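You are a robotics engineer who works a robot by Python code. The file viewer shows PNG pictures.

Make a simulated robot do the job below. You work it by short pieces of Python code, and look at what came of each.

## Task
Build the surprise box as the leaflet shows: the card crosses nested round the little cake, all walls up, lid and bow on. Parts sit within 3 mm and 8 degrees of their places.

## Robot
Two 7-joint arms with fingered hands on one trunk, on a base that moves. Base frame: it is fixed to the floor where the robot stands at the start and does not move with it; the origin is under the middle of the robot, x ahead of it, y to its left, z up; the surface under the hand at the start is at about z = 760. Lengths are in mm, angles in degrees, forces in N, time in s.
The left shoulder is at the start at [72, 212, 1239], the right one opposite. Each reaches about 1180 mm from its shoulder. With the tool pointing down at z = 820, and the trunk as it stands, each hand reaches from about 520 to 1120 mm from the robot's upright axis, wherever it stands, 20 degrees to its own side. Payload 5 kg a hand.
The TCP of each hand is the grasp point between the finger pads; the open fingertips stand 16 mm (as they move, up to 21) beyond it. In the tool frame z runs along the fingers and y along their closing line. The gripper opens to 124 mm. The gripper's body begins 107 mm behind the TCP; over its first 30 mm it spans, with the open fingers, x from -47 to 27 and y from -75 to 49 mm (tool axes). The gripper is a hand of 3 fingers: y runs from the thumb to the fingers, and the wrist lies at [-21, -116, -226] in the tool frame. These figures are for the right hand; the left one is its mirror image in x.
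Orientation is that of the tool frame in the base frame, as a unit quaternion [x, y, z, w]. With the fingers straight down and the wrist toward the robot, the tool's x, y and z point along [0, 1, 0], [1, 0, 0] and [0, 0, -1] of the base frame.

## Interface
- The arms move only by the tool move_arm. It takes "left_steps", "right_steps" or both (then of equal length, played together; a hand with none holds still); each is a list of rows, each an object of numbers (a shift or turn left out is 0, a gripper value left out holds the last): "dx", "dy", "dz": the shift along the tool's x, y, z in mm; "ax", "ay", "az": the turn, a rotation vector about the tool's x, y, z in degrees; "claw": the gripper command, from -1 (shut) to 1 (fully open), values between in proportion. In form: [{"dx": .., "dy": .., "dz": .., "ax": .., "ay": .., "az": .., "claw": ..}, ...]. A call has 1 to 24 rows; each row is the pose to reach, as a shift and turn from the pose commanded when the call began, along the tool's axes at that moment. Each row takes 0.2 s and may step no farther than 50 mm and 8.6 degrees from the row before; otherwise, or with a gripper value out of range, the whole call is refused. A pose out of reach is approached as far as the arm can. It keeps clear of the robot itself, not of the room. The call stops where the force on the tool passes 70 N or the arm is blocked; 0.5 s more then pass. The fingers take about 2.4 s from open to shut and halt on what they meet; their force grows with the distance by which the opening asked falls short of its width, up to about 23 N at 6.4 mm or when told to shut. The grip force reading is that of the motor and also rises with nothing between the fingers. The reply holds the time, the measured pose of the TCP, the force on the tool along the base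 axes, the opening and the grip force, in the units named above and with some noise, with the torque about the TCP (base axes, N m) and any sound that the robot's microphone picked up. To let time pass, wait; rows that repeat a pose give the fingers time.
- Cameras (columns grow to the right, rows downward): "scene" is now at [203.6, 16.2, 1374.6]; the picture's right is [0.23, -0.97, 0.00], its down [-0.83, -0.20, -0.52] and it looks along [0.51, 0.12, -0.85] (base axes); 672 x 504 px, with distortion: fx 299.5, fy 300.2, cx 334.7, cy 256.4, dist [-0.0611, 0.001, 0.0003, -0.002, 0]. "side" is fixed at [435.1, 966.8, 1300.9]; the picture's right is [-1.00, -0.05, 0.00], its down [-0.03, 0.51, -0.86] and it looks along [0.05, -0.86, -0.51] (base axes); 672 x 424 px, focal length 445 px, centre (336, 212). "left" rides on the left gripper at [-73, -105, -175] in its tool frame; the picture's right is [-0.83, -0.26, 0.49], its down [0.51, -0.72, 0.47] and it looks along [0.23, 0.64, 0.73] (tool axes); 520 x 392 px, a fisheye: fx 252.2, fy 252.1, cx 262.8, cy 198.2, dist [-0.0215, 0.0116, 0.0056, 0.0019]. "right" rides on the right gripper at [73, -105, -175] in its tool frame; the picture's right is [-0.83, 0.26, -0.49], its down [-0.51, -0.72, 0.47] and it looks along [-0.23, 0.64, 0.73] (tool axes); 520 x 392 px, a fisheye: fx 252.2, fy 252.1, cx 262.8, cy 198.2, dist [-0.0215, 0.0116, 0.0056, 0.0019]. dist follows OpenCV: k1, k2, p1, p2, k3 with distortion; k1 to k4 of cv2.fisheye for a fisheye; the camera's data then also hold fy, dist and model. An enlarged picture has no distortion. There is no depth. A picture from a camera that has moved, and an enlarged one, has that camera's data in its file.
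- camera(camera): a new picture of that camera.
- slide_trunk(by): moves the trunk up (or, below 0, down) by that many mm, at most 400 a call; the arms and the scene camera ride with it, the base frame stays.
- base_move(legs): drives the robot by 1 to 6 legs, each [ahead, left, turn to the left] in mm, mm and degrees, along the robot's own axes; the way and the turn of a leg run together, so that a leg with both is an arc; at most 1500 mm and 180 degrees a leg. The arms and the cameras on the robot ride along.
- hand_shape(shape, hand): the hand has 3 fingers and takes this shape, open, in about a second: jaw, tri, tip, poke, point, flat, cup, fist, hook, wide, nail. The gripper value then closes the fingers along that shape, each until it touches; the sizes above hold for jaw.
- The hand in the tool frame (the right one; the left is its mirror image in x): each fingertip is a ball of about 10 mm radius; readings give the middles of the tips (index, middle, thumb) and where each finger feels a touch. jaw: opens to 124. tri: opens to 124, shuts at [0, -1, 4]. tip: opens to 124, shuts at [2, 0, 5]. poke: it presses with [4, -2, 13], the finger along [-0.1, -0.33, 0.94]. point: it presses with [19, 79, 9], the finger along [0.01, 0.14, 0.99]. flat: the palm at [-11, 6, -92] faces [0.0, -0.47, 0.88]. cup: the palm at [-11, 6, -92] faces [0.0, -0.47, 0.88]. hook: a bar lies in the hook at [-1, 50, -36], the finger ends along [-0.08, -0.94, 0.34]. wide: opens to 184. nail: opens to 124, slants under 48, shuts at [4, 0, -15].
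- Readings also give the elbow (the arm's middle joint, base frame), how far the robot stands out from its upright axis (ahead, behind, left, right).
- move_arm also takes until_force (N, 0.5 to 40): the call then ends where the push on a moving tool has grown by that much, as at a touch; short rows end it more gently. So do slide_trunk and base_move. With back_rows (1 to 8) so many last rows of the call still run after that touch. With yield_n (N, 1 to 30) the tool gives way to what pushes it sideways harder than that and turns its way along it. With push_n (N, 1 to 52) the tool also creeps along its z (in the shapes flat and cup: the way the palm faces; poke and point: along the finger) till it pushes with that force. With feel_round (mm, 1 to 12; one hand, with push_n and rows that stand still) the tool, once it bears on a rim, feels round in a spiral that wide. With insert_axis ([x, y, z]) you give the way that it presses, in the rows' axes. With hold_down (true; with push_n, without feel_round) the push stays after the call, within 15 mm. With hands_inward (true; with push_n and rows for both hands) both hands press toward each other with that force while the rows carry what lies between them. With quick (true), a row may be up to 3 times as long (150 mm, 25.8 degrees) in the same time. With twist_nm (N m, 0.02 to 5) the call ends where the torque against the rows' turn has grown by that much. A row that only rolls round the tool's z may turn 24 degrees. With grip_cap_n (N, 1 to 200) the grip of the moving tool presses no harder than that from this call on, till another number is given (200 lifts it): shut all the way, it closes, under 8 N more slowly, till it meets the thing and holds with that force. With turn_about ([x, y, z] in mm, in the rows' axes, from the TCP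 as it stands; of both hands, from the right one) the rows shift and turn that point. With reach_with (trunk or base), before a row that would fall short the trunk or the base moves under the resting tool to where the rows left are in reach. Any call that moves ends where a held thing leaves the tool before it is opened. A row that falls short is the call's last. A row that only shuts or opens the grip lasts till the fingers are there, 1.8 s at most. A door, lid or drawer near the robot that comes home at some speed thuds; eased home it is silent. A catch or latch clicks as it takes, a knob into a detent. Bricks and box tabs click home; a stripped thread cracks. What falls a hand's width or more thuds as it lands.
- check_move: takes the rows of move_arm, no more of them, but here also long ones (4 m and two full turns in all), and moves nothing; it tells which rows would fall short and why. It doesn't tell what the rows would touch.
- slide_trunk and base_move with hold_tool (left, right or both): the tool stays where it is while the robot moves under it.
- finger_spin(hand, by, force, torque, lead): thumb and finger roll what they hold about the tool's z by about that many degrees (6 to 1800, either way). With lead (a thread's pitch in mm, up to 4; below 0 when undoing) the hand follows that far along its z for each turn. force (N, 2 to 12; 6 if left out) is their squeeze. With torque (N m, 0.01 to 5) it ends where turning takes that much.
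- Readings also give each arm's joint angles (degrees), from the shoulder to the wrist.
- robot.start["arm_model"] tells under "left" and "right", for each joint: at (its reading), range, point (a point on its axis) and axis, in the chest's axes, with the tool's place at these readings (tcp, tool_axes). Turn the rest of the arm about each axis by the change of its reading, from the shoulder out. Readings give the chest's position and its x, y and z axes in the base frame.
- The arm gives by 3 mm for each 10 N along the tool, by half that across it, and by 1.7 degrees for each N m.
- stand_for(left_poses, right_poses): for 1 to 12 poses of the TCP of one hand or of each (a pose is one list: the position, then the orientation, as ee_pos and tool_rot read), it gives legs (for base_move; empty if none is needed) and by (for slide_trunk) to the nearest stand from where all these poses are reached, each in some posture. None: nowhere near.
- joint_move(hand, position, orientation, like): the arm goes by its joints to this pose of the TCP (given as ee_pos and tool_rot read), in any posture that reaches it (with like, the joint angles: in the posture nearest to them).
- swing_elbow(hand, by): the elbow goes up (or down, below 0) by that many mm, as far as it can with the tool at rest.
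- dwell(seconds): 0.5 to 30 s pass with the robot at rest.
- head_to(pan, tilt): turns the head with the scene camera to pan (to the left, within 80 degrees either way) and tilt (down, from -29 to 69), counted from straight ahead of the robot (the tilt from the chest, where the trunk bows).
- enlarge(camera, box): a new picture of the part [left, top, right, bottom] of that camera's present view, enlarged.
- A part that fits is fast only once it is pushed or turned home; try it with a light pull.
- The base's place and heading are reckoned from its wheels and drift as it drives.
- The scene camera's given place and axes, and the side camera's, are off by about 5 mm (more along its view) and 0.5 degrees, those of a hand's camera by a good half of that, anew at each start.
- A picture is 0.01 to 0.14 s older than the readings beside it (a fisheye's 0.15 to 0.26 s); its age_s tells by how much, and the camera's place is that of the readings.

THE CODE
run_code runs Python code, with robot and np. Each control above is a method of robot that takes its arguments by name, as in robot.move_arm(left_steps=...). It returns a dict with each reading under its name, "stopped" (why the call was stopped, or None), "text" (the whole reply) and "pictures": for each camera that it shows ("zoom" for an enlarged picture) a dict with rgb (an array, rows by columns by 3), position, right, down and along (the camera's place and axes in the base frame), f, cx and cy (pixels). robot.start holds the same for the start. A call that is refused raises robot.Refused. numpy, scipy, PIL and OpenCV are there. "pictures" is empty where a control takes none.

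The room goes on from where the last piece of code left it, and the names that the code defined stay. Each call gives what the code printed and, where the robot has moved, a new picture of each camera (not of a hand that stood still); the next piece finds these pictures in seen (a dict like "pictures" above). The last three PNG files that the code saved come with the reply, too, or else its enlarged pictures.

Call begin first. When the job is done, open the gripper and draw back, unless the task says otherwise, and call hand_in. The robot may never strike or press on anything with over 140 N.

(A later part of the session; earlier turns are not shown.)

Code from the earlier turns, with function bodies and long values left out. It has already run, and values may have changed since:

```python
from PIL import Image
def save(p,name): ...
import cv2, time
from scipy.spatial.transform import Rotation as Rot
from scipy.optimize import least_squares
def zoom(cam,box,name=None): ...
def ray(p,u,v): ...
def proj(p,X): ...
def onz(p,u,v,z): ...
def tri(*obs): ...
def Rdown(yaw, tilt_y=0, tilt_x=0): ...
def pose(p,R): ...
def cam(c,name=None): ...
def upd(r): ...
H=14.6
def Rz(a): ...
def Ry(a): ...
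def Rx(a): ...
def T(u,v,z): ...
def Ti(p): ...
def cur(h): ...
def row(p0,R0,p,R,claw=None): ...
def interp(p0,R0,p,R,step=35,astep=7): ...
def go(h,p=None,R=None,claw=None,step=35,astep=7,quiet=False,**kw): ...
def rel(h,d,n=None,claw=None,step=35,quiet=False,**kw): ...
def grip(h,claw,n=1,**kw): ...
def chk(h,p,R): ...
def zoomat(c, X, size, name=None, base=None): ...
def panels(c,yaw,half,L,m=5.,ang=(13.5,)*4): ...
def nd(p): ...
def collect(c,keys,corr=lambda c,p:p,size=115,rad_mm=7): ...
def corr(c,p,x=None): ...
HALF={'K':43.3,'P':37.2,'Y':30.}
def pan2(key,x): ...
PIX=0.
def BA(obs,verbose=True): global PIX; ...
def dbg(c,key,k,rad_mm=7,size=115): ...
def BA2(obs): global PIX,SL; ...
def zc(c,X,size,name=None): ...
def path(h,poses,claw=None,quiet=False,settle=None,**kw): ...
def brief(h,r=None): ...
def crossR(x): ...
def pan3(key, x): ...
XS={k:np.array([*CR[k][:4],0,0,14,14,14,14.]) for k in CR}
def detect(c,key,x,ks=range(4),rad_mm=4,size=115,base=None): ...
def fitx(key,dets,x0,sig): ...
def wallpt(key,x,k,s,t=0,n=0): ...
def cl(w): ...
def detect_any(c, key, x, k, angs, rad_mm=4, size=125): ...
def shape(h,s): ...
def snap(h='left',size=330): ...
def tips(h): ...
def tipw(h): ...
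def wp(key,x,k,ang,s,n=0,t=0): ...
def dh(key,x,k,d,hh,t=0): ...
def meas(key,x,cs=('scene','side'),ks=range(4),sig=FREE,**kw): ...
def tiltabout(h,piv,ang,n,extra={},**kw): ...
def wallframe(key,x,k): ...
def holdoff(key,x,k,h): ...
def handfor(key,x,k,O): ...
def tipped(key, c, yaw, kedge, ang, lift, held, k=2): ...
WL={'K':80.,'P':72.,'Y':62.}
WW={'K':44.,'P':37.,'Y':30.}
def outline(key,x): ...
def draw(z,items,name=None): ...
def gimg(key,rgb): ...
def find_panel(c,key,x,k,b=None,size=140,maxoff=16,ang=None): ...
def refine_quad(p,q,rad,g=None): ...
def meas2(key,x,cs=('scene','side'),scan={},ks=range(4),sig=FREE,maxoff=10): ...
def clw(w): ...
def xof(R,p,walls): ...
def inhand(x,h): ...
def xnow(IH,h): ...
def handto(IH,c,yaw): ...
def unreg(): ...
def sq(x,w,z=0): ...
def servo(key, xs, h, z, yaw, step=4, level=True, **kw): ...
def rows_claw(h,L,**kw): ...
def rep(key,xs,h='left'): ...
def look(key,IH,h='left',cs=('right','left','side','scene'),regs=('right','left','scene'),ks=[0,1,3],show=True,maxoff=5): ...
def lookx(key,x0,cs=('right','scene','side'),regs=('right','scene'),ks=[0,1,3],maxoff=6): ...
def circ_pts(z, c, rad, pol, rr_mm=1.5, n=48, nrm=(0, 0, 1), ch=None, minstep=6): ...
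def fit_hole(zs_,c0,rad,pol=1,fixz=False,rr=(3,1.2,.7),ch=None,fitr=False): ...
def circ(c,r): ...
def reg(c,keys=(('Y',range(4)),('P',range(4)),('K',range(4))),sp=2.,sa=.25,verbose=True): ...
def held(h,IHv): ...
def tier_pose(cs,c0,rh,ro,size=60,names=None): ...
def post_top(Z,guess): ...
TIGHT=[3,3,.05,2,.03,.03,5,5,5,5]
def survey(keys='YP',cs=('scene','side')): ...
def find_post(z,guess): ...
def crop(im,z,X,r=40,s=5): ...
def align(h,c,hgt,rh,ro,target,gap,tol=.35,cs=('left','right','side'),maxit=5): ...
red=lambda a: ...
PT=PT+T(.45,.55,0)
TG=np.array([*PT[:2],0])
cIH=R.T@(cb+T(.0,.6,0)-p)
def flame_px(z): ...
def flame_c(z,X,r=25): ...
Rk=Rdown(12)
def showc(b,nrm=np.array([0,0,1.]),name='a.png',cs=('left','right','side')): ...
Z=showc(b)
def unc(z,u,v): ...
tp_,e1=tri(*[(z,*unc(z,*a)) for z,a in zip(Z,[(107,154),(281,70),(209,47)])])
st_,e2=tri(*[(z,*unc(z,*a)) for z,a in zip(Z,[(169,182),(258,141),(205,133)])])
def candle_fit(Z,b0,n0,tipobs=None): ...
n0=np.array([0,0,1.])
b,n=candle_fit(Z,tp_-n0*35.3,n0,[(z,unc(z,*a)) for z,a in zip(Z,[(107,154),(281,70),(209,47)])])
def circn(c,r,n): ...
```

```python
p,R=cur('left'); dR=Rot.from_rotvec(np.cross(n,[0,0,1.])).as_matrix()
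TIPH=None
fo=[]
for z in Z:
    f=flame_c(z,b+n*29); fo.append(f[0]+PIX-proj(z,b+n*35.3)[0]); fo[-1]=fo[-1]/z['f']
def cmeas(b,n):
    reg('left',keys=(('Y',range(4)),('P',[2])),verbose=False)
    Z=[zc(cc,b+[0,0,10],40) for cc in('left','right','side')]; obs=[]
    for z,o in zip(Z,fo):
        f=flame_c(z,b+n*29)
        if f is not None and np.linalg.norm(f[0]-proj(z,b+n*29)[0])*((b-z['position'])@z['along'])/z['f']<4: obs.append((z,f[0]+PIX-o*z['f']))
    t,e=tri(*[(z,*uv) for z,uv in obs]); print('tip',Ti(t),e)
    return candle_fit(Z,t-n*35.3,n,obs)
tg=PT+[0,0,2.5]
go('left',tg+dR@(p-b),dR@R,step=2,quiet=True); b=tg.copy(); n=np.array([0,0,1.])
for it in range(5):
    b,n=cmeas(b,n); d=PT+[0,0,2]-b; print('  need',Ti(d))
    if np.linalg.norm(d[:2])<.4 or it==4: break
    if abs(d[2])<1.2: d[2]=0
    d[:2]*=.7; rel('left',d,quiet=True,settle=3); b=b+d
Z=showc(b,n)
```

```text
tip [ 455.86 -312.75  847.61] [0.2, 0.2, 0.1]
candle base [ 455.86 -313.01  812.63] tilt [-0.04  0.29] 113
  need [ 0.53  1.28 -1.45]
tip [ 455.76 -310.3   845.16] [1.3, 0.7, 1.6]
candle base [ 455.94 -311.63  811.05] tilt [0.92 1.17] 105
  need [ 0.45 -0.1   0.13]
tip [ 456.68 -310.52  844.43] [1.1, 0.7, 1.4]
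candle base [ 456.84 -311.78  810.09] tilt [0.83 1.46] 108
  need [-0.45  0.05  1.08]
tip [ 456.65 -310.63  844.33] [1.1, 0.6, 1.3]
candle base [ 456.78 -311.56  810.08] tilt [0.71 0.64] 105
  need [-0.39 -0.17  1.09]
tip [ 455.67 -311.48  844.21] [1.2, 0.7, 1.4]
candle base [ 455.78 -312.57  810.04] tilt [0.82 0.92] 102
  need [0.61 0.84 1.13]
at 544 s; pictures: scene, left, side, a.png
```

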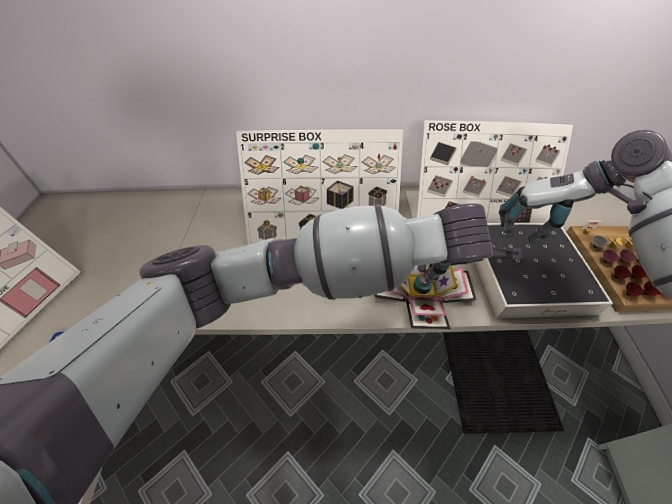

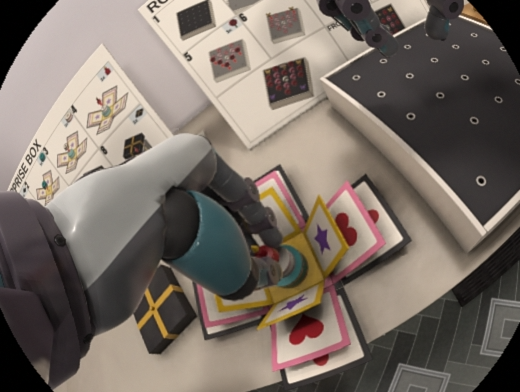

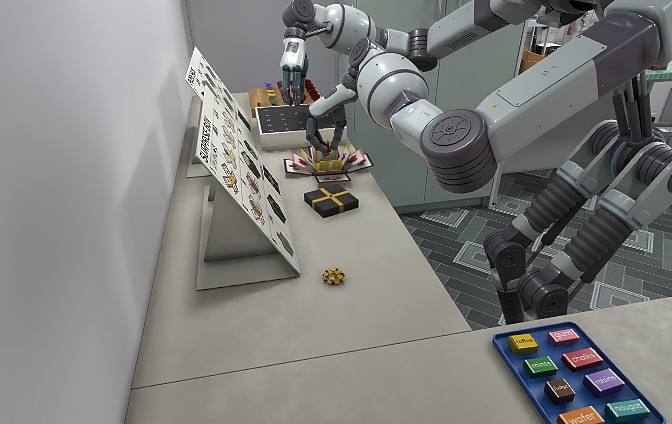

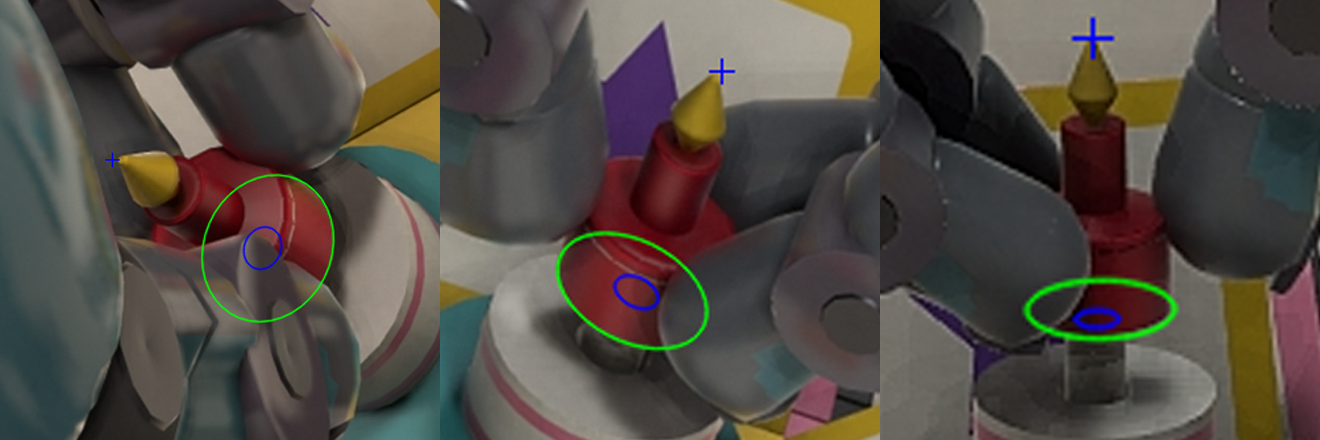

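```python
rel('left',T(.4,.5,-1.5),n=2,until_force=2)
r=rel('left',[0,0,-9.5],n=12,until_force=2); r=upd(robot.dwell(seconds=.5)); brief('left',r)
b=held('left',cIH); print(Ti(b))
b=np.array([*PT[:2],b[2]-1]); Z=showc(b)
```

```text
left t 544.9 uvz [ 454.98 -312.27  828.2 ] F [ 0.06 -0.95  0.2 ] gap 7.0 grip 3.8 stop None
   | left_touch: [[-7.1, 6.4, 4.8], [6.9, 6.5, 6.0], [0.1, -8.1, 5.3]]
left t 547.8 uvz [ 455.62 -311.4   817.9 ] F [-0.38  0.93 -0.1 ] gap 7.0 grip 2.8 stop None
   | left_touch: [[-7.4, 7.1, 5.9], [5.8, 6.5, 5.9], [0.4, -7.8, 4.5]]
left t 548.3 uvz [ 455.55 -311.28  817.9 ] F [-0.03 -0.1   1.1 ] gap 7.0 grip 3.0 stop None
   | left_mean force: [-0.11, -0.36, 0.07]
   | left_touch: [[-6.8, 7.3, 6.5], [6.8, 7.1, 6.2], [-0.6, -8.3, 5.5]]
[ 454.57 -311.84  799.87]
at 548 s; pictures: scene, left, side, a.png
```

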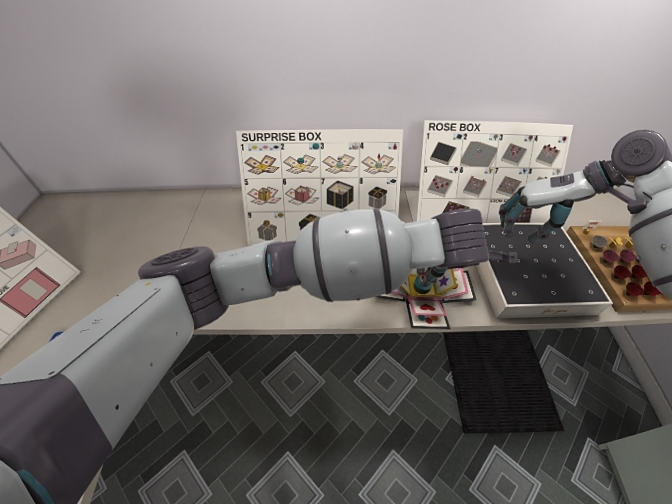

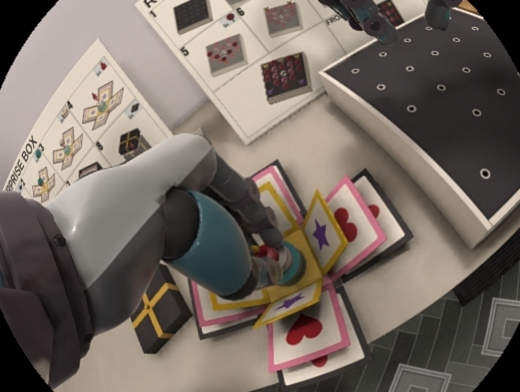

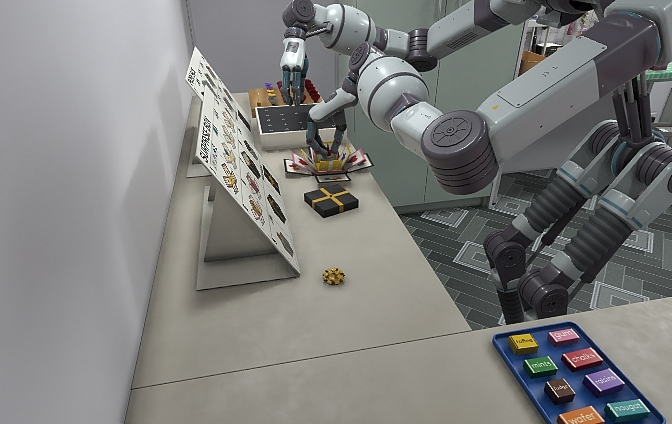

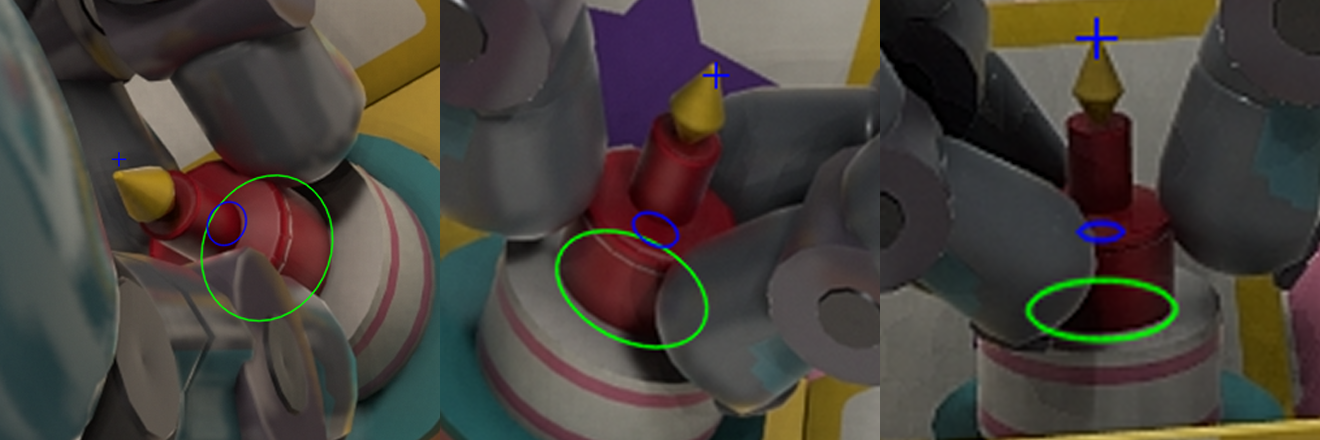

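```python
r=rel('left',[0,0,-3],n=6,until_force=2.5); r=upd(robot.dwell(seconds=.5)); brief('left',r)
grip('left',cl(22),5); rel('left',[0,0,80],step=10,quiet=True)
go('left',T(440,-60,920),Rdown(H),quiet=True)
unreg(); survey('Y',cs=('scene',)); reg('right',keys=(('Y',range(4)),))
b=np.array([*PT[:2],799.3]); Z=showc(b,cs=('scene','right','left'))
zc('right',b,130,'b.png');
```

```text
left t 550.0 uvz [ 455.53 -313.34  816.9 ] F [ 0.82 -0.01 -0.3 ] gap 8.9 grip 4.1 stop stopped in row 6 (left hand): the force on the tool changed by as much as was asked; the commanded pose now lies on the row's line, as far along as the tool got
   | left_touch: [[-6.3, 8.1, 5.7], [6.8, 6.3, 5.3], [0.3, -8.4, 4.2]]
   | stopped in row 6 (left hand): the force on the tool changed by as much as was asked; the commanded pose now lies on the row's line, as far along as the tool got
left t 550.5 uvz [ 455.53 -313.34  816.9 ] F [ 0.24 -0.27  0.3 ] gap 9.0 grip 4.0 stop None
   | left_mean force: [0.06, 0.42, 1.07]
   | left_touch: [[-7.5, 7.9, 6.0], [5.9, 7.3, 4.7], [0.2, -7.9, 3.9]]
left t 552.5 uvz [ 455.53 -313.34  816.7 ] F [-0.27  0.17 -0.1 ] gap 21.8 grip 0.0 stop None
   | left_mean force: [0.02, 0.08, 0.09]
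   off by 2.6 0.2
Y uvz [ 457.49 -311.31  763.18] ypr [12.06 -0.01  0.  ] walls [51.27 54.12 61.44 53.68] [('sc0', 0.13), ('sc1', 0.22), ('sc3', 0.21)]
reg right [ 0.17  0.79 -1.23 -0.04  0.12 -0.15] [('Y0', 0.18), ('Y2', 0.12)]
at 557 s; pictures: scene, left, side, a.png, b.png
```

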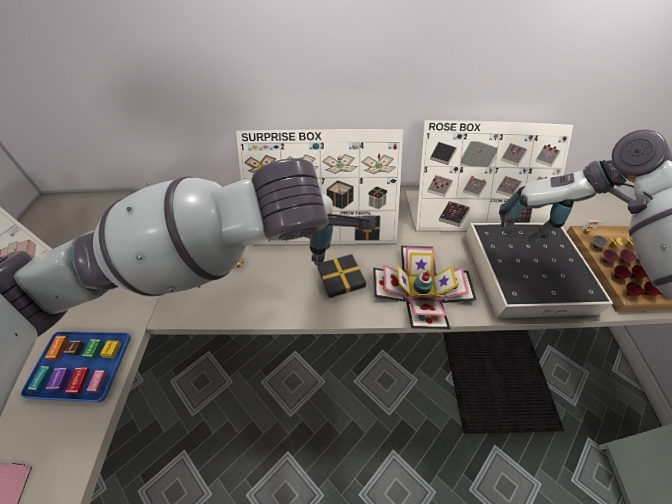

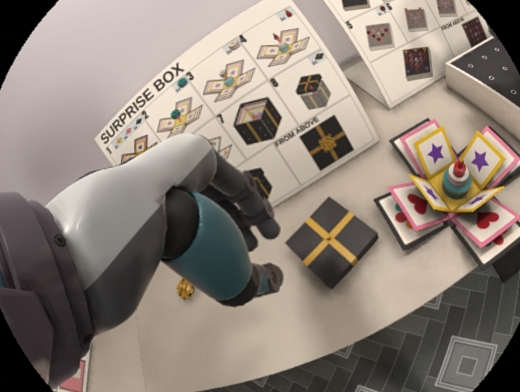

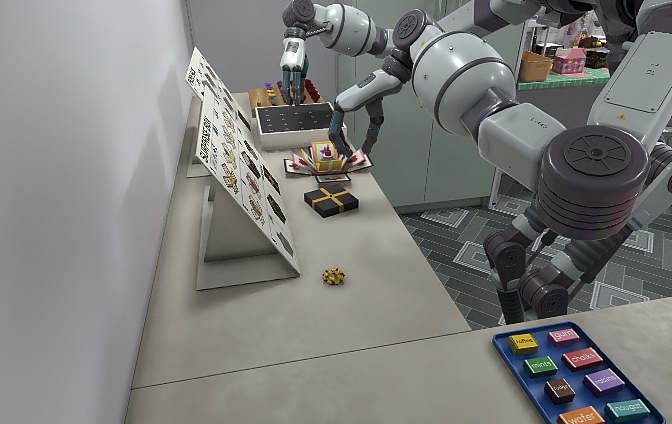

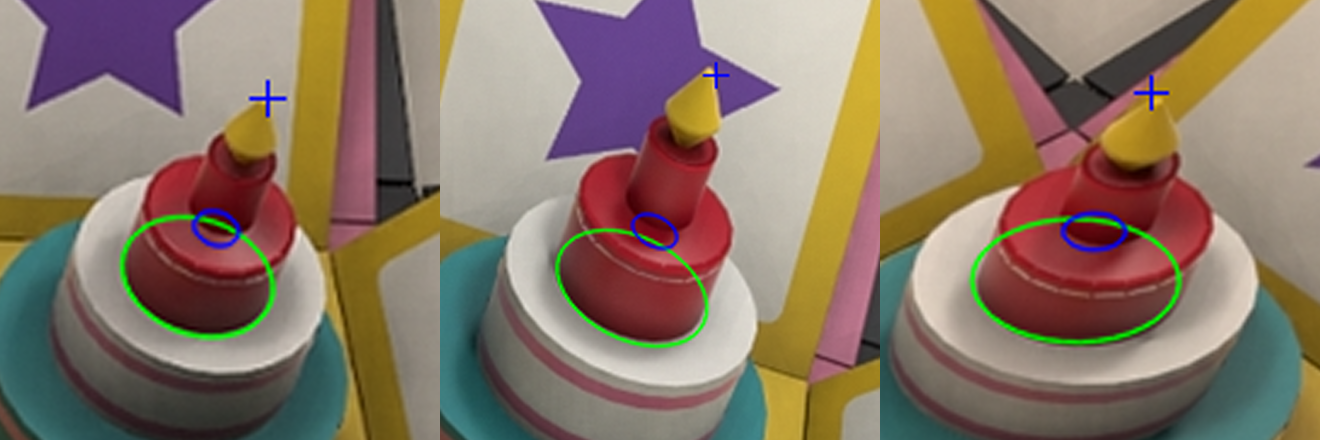

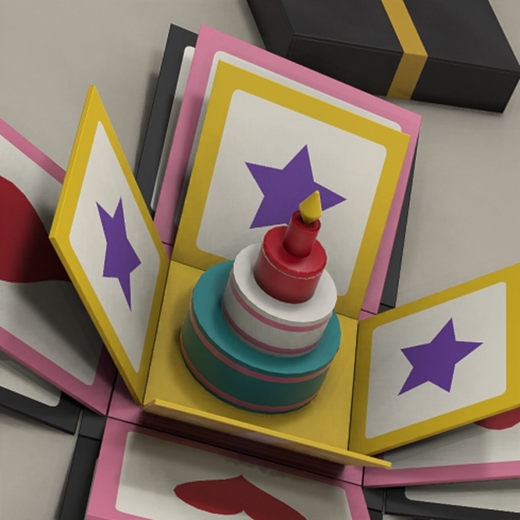

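```python
CY=np.array([*PT[:2],763.7]); YAW=12.06
shape('left','wide'); grip('left',clw(148),4,grip_cap_n=9)
R0=Rdown(YAW); ox=Rz(YAW)@[0,-2,0]
go('left',CY+ox+[0,0,125],R0,quiet=True); go('left',CY+ox+[0,0,70],R0,step=10,quiet=True); go('left',CY+ox+[0,0,50],R0,step=6)
def tipsrel(h,C,yaw): return (tipw(h)-C)@Rz(yaw)
print(tipsrel('left',CY,YAW))
reg('left',keys=(('Y',range(4)),('P',[2,3])))
z=zc('side',CY+[0,0,40],150); draw(z,[(circ(a,10),(0,255,0)) for a in tipw('left')],'a.png'); zc('right',CY+[0,0,40],200,'b.png');
```

```text
wide 175.2 [[-9.1, 99.6, -17.4], [14.3, 97.2, -14.7], [2.7, -101.7, -17.0]]
left t 560.5 uvz [439.19 -61.08 922.2 ] F [0.08 0.7  0.8 ] gap 148.4 grip 0.0 stop None
   | left_mean force: [-0.09, -0.06, -0.01]
   off by 3.3 0.2
   off by 2.4 0.2
left t 565.9 uvz [ 455.85 -314.87  812.6 ] F [-0.65  0.69  0.  ] gap 148.4 grip 0.0 stop None
   | left_mean force: [-0.26, -0.04, -0.24]
[[ 82.37 -11.7   51.73]
 [ 84.29  12.9   50.6 ]
 [-84.47  -2.15  53.65]]
reg left [-0.87  0.43 -0.72  0.16  0.1   0.01] [('Y0', 0.07), ('Y3', 0.24)]
at 566 s; pictures: scene, left, side, a.png, b.png
```

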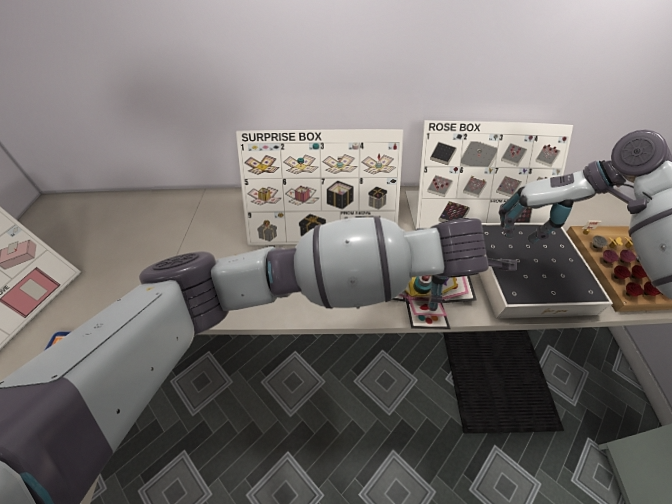

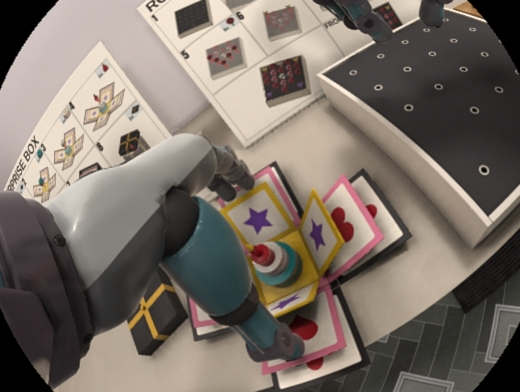

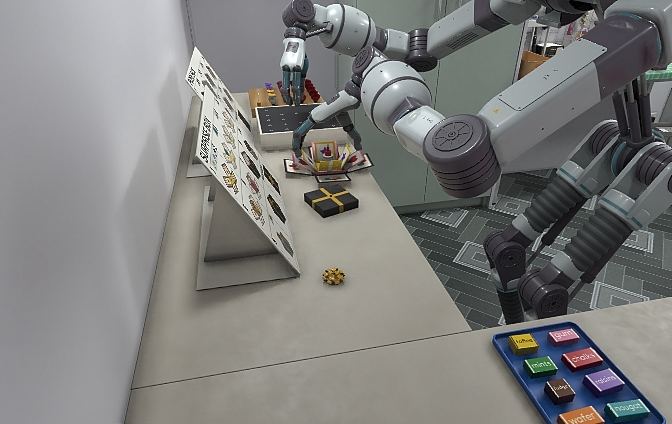

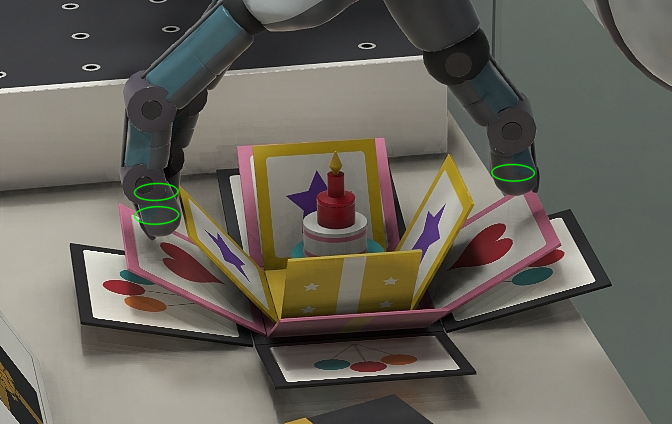

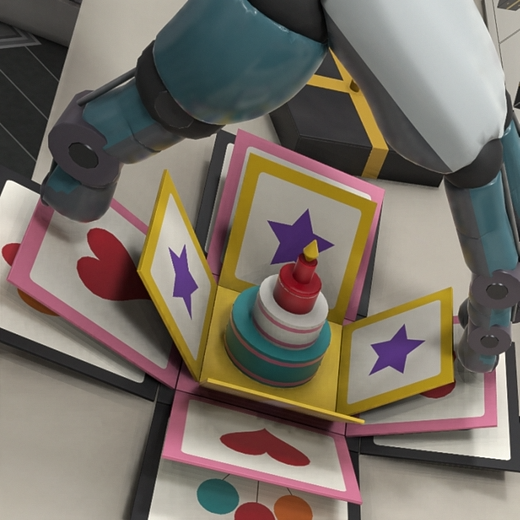

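```python
import inspect
print(cur('left'), tipsrel('left',CY,YAW))
print(XS)
```

```text
(array([ 520.5, -189.8,  812.6]), array([[-0.2 ,  0.98, -0.01],
       [ 0.98,  0.2 ,  0.  ],
       [ 0.  , -0.01, -1.  ]])) [[ 82.37 -11.7   51.73]
 [ 84.29  12.9   50.6 ]
 [-84.47  -2.15  53.65]]
{'K': array([ 519.82, -187.01,  760.65,   12.09,    0.  ,    0.  ,   14.  ,   14.  ,   14.  ,   14.  ]), 'P': array([ 520.09, -186.83,  761.9 ,   11.2 ,    0.02,    0.05,   32.39,   31.73,   31.06,   33.1 ]), 'Y': array([ 521.19, -185.94,  763.18,   12.06,   -0.01,    0.  ,   51.27,   54.12,   61.44,   53.68])}
at 566 s; pictures: none, as the robot has not moved
```

```python
from PIL import Image
zs=zc('scene',CY+[0,0,30],260,'a.png')
zs2=zc('side',CY+[0,0,30],260,'b.png')
z=zc('right',CY+[0,0,30],260,'c.png')
print(WL,WW,HALF)
```

```text
{'K': 80.0, 'P': 72.0, 'Y': 62.0} {'K': 44.0, 'P': 37.0, 'Y': 30.0} {'K': 45.0, 'P': 38.0, 'Y': 31.0}
at 566 s; pictures: a.png, b.png, c.png
```

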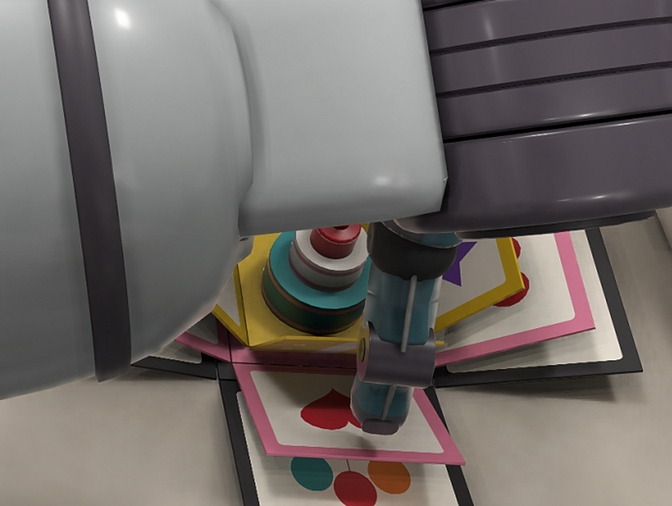

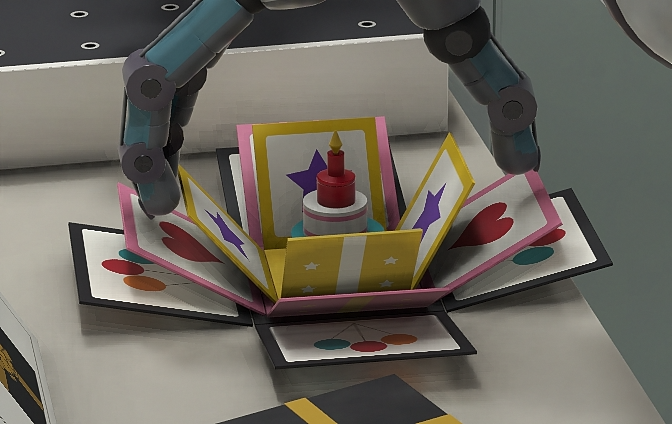

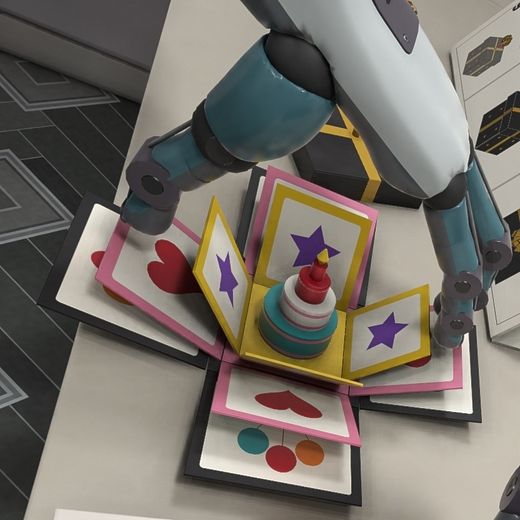

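```python
R0=Rdown(YAW); xy=CY[:2]
go('left',[*xy,803.8],R0,step=5); print(tipsrel('left',CY,YAW))
W=[148,137,124,110,100,90,80,66]; Z=[803.8,808.5,815.5,819.7,821.7,823.2,824,824.3]
L=[(np.array([*xy,np.interp(w,W[::-1],Z[::-1])]),R0,clw(w)) for w in np.arange(144,99,-4)]
L+=[L[-1]]*2
rows_claw('left',L); print(tipsrel('left',CY,YAW))
zc('side',CY+[0,0,30],220,'b.png'); z=zc('right',CY+[0,0,30],220,'c.png')
```

```text
left t 566.8 uvz [ 455.56 -312.42  804.3 ] F [0.03 0.1  0.  ] gap 148.4 grip 0.0 stop None
   | left_mean force: [0.33, 0.13, -0.05]
[[ 81.99  -8.77  44.13]
 [ 83.78  15.82  42.86]
 [-84.91  -0.16  44.69]]
left t 570.1 uvz [ 457.86 -310.75  821.4 ] F [1.29 0.18 0.2 ] gap 99.9 grip 0.1 stop stopped in row 14 (left hand): the held thing left the tool; the commanded pose is now the measured one
   | left_mean force: [-0.27, 0.26, 0.23]
   | stopped in row 14 (left hand): the held thing left the tool; the commanded pose is now the measured one
[[ 61.53  -7.63  53.08]
 [ 61.82  15.47  52.91]
 [-59.77   1.31  54.75]]
at 570 s; pictures: scene, left, side, b.png, c.png
```

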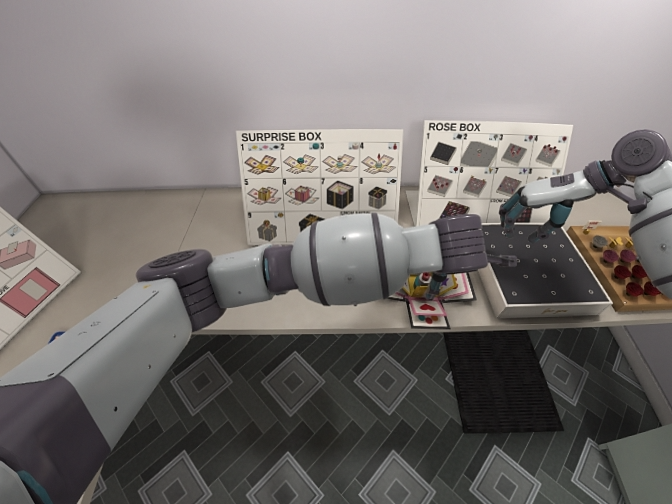

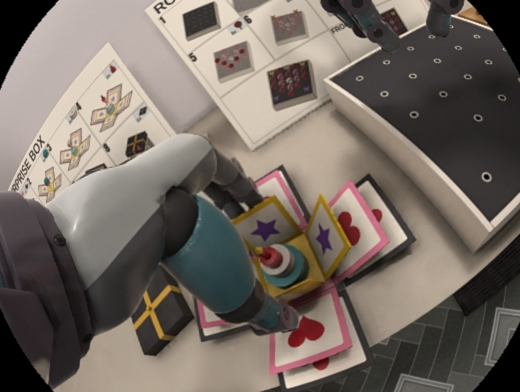

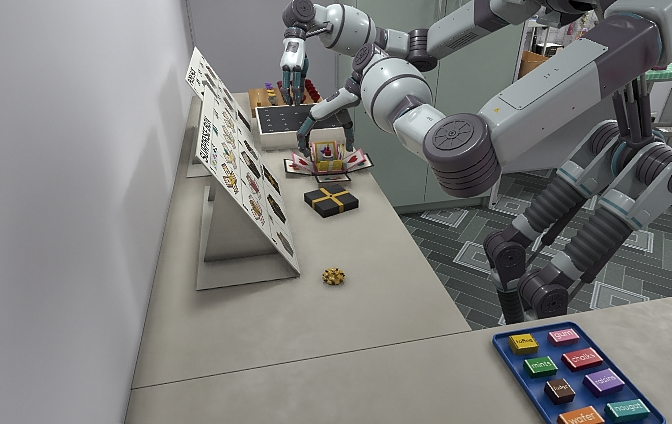

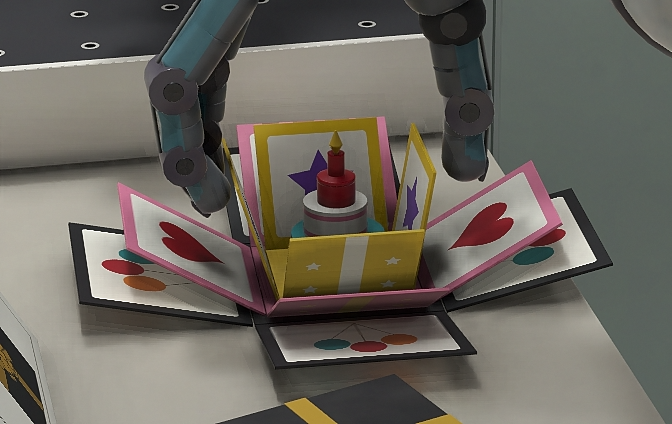

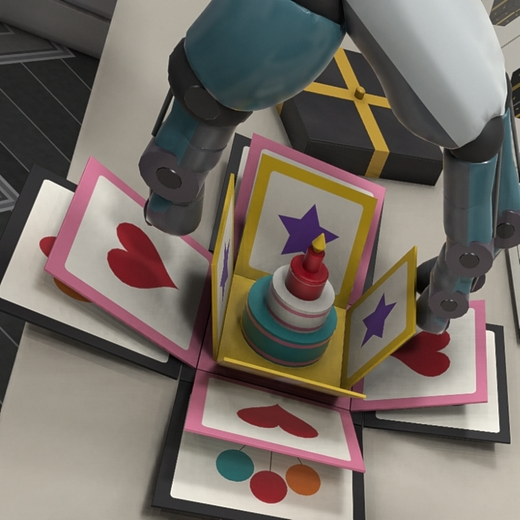

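```python
x=XS['Y'].copy(); x[6]=72; x[8]=78
x=meas2('Y',x,cs=('side','right','left'),scan={0:[70,75,80],2:[75,80,85]},sig=TIGHT,maxoff=6); print(x)
z=zc('side',CY+[0,0,30],200); draw(z,[(o,(0,255,0)) for o in outline('Y',x)]+[([p],(255,0,0)) for p in tipw('left')],'b.png')
z=zc('right',CY+[0,0,30],200); draw(z,[(o,(0,255,0)) for o in outline('Y',x)]+[([p],(255,0,0)) for p in tipw('left')],'c.png')
print(tipsrel('left',CY,YAW))
```

```text
Y uvz [ 456.69 -310.92  762.55] ypr [12.17  0.   -0.01] walls [73.3  57.97 78.   53.99] [('si3', 0.69), ('ri0', 0.34), ('ri1', 0.38), ('le0', 0.29), ('le3', 0.42)]
[ 520.31 -185.76  762.55   12.17    0.     -0.01   73.3    57.97   78.     53.99]
[[ 61.53  -7.63  53.08]
 [ 61.82  15.47  52.91]
 [-59.77   1.31  54.75]]
at 570 s; pictures: b.png, c.png
```

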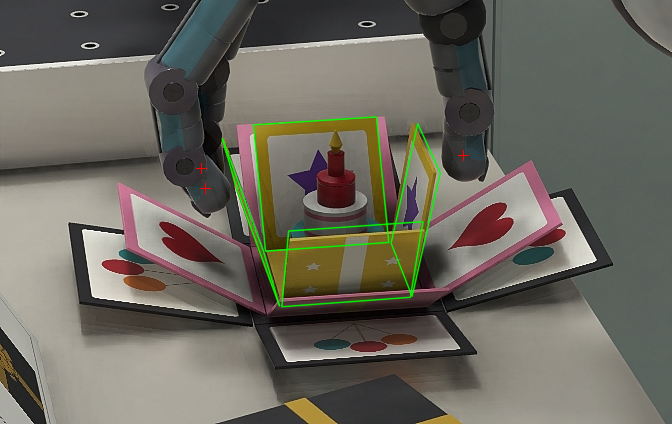

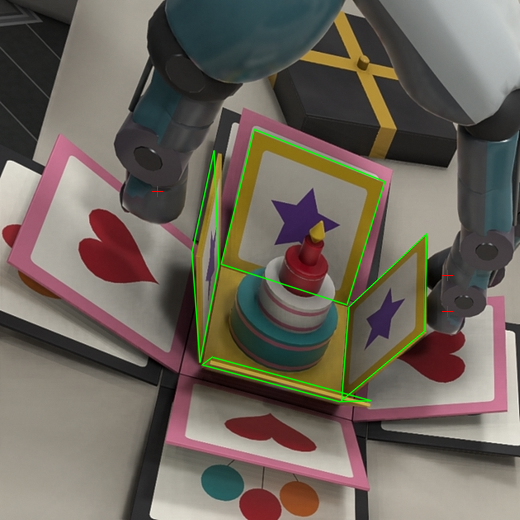

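```python
go('left',[*xy,823.2],R0,step=3); print(tipsrel('left',CY,YAW))
for w in (96,92,88,84):
    grip('left',clw(w),2)
print(tipsrel('left',CY,YAW))
def ovl(key,x,cs=('side','right'),size=200,hh=30,h='left'):
    for c,n in zip(cs,'abc'):
        z=zc(c,CY+[0,0,hh],size); draw(z,[(o,(0,255,0)) for o in outline(key,x)]+[([p],(255,0,0)) for p in tipw(h)],n+'.png')
x=XS['Y'].copy(); x[6]=80; x[8]=80
x=meas2('Y',x,cs=('side','right','left'),ks=[0,2,3],scan={0:[80,75,85],2:[80,85]},sig=TIGHT,maxoff=6); print(x)
ovl('Y',x)
```

```text
left t 570.8 uvz [ 455.9  -311.89  823.1 ] F [0.73 0.02 0.2 ] gap 99.9 grip 0.1 stop None
   | left_mean force: [-0.24, -0.02, -0.26]
[[ 59.64  -8.86  54.78]
 [ 59.92  14.24  54.61]
 [-61.67   0.08  56.45]]
left t 571.5 uvz [ 456.03 -311.82  823.  ] F [ 0.26 -0.58  0.2 ] gap 96.8 grip 0.0 stop None
   | left_mean force: [-0.1, 0.5, 0.2]
left t 572.5 uvz [ 455.93 -311.79  823.  ] F [0.61 0.36 0.  ] gap 92.7 grip 0.1 stop None
   | left_mean force: [0.1, -0.01, 0.16]
left t 573.8 uvz [ 455.93 -311.79  823.  ] F [ 0.29 -0.49 -0.6 ] gap 88.7 grip 0.0 stop None
   | left_mean force: [0.22, -0.22, -0.09]
left t 574.8 uvz [ 455.93 -311.79  823.  ] F [-0.24  0.27 -0.1 ] gap 84.7 grip 0.0 stop None
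   | left_mean force: [-0.12, -0.16, 0.12]
[[ 51.26  -7.47  54.55]
 [ 51.34  16.23  54.18]
 [-52.65  -0.52  55.37]]
Y uvz [ 455.53 -311.11  762.45] ypr [12.    0.05  0.02] walls [80.8  54.12 80.   53.61] [('si3', 0.7), ('ri0', 0.19), ('le0', 0.23), ('le3', 0.27)]
[ 519.24 -186.24  762.45   12.      0.05    0.02   80.8    54.12   80.     53.61]
at 575 s; pictures: scene, left, side, a.png, b.png
```

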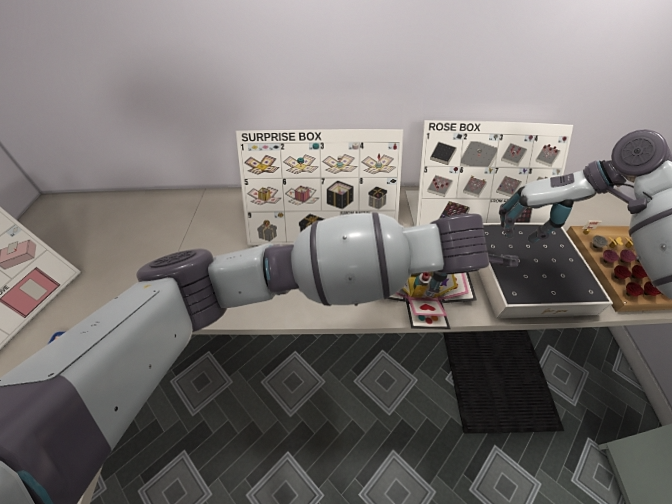

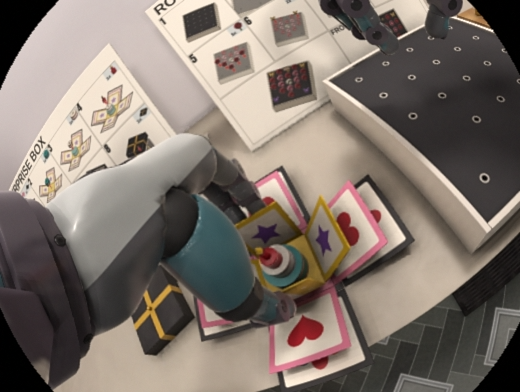

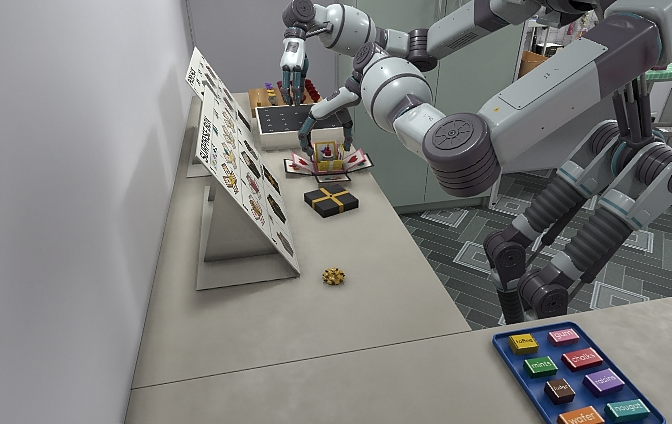

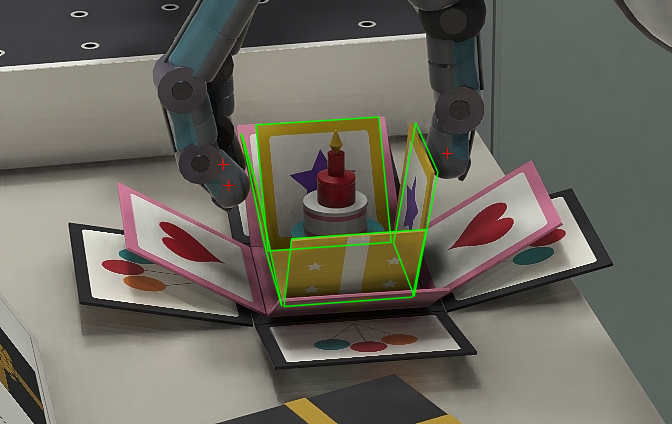

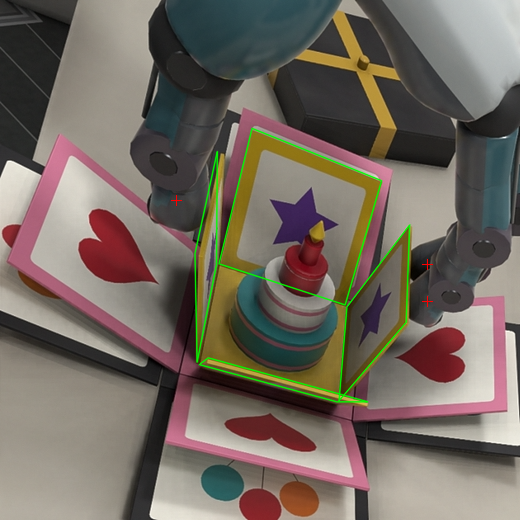

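```python
rel('left',Rz(YAW)@np.array([0.7,0,0.5]),quiet=True)
for w in (80,76,72,68):
    grip('left',clw(w),2)
print(tipsrel('left',CY,YAW))
x=XS['Y'].copy(); x[6]=88; x[8]=88
x=meas2('Y',x,cs=('side','right','left'),ks=[0,2,3],scan={0:[88,84],2:[88,84]},sig=TIGHT,maxoff=6); print(x)
ovl('Y',x,size=150)
```

```text
left t 576.6 uvz [ 455.93 -311.79  823.  ] F [-0.34  0.29  0.5 ] gap 81.1 grip 0.1 stop None
   | left_mean force: [0.01, 0.06, 0.03]
left t 577.6 uvz [ 455.93 -311.79  823.  ] F [ 0.1  -0.03  0.5 ] gap 74.3 grip 0.1 stop None
   | left_mean force: [0.04, -0.09, -0.1]
left t 578.5 uvz [ 455.93 -311.79  823.  ] F [ 0.41 -0.    0.1 ] gap 72.9 grip 0.0 stop None
   | left_mean force: [0.02, -0.17, 0.01]
left t 579.6 uvz [ 455.93 -311.79  823.  ] F [ 0.65 -0.27  0.1 ] gap 66.9 grip 0.0 stop None
   | left_mean force: [-0.12, 0.15, -0.06]
[[ 42.86  -8.38  54.23]
 [ 43.64  15.43  54.96]
 [-44.95  -0.72  54.99]]
Y uvz [ 455.43 -310.97  762.86] ypr [12.08  0.05  0.11] walls [91.1  54.12 88.   53.44] [('si3', 3.18), ('ri0', 11.19), ('le0', 0.35), ('le3', 0.19)]
[ 519.11 -186.13  762.86   12.08    0.05    0.11   91.1    54.12   88.     53.44]
at 580 s; pictures: scene, left, side, a.png, b.png
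```

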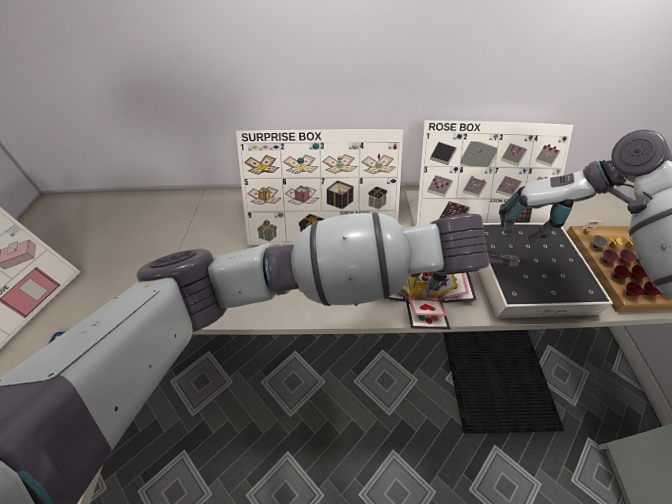

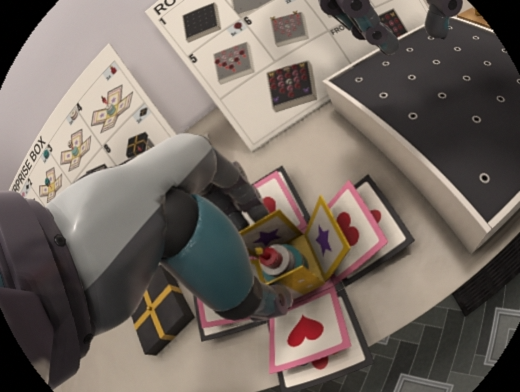

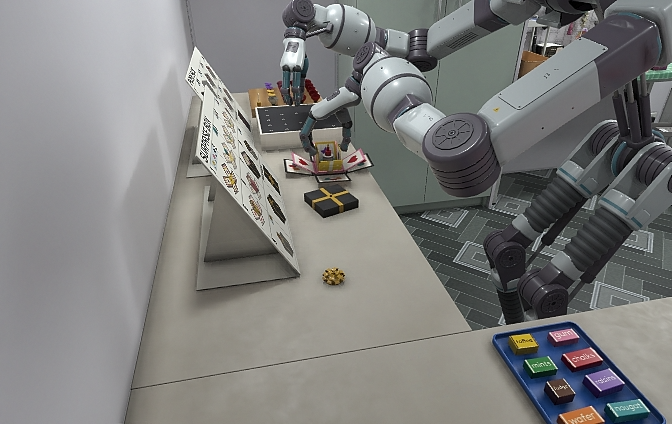

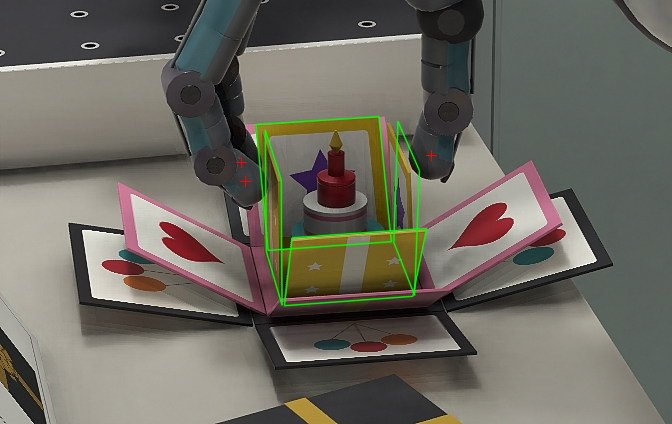

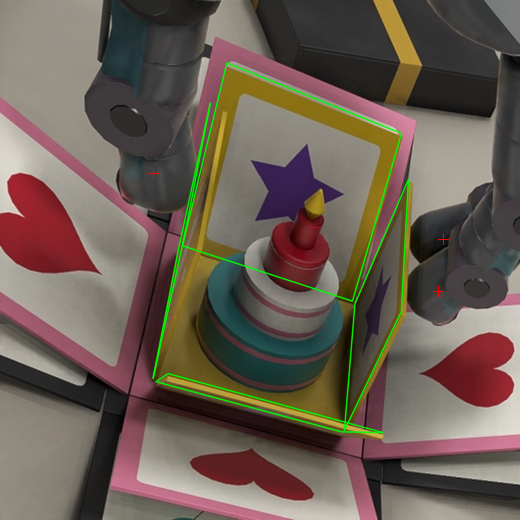

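```python
grip('left',clw(110),3)
go('left',[*xy,900],R0)
R1=Rdown(YAW-90)
print(chk('left',[*xy,900],R1)); print(chk('left',[*xy,803],R1))
print(Ti(cur('right')[0]))
z=zc('scene',CY+[0,0,30],200,'a.png');z=zc('left',CY+[0,0,30],200,'b.png');z=zc('right',CY+[0,0,30],200,'c.png')
```

```text
left t 581.1 uvz [ 455.9  -311.89  823.  ] F [-0.15 -0.17 -0.2 ] gap 112.0 grip 0.1 stop None
   | left_mean force: [-0.07, 0.02, 0.05]
left t 582.3 uvz [ 456.71 -311.58  901.4 ] F [-0.29 -0.34  0.2 ] gap 112.0 grip 0.1 stop None
   | left_mean force: [-0.14, 0.4, 0.08]
every row is in reach
left fingertips at the last pose, as now bent (base frame): [[525.0, -251.0, 894.0], [550.0, -246.0, 895.0], [507.0, -122.0, 896.0]]
every row is in reach
left fingertips at the last pose, as now bent (base frame): [[526.0, -251.0, 797.0], [550.0, -246.0, 798.0], [507.0, -122.0, 799.0]]
[ 510.97 -530.12  899.9 ]
at 582 s; pictures: scene, left, side, a.png, b.png, c.png
```

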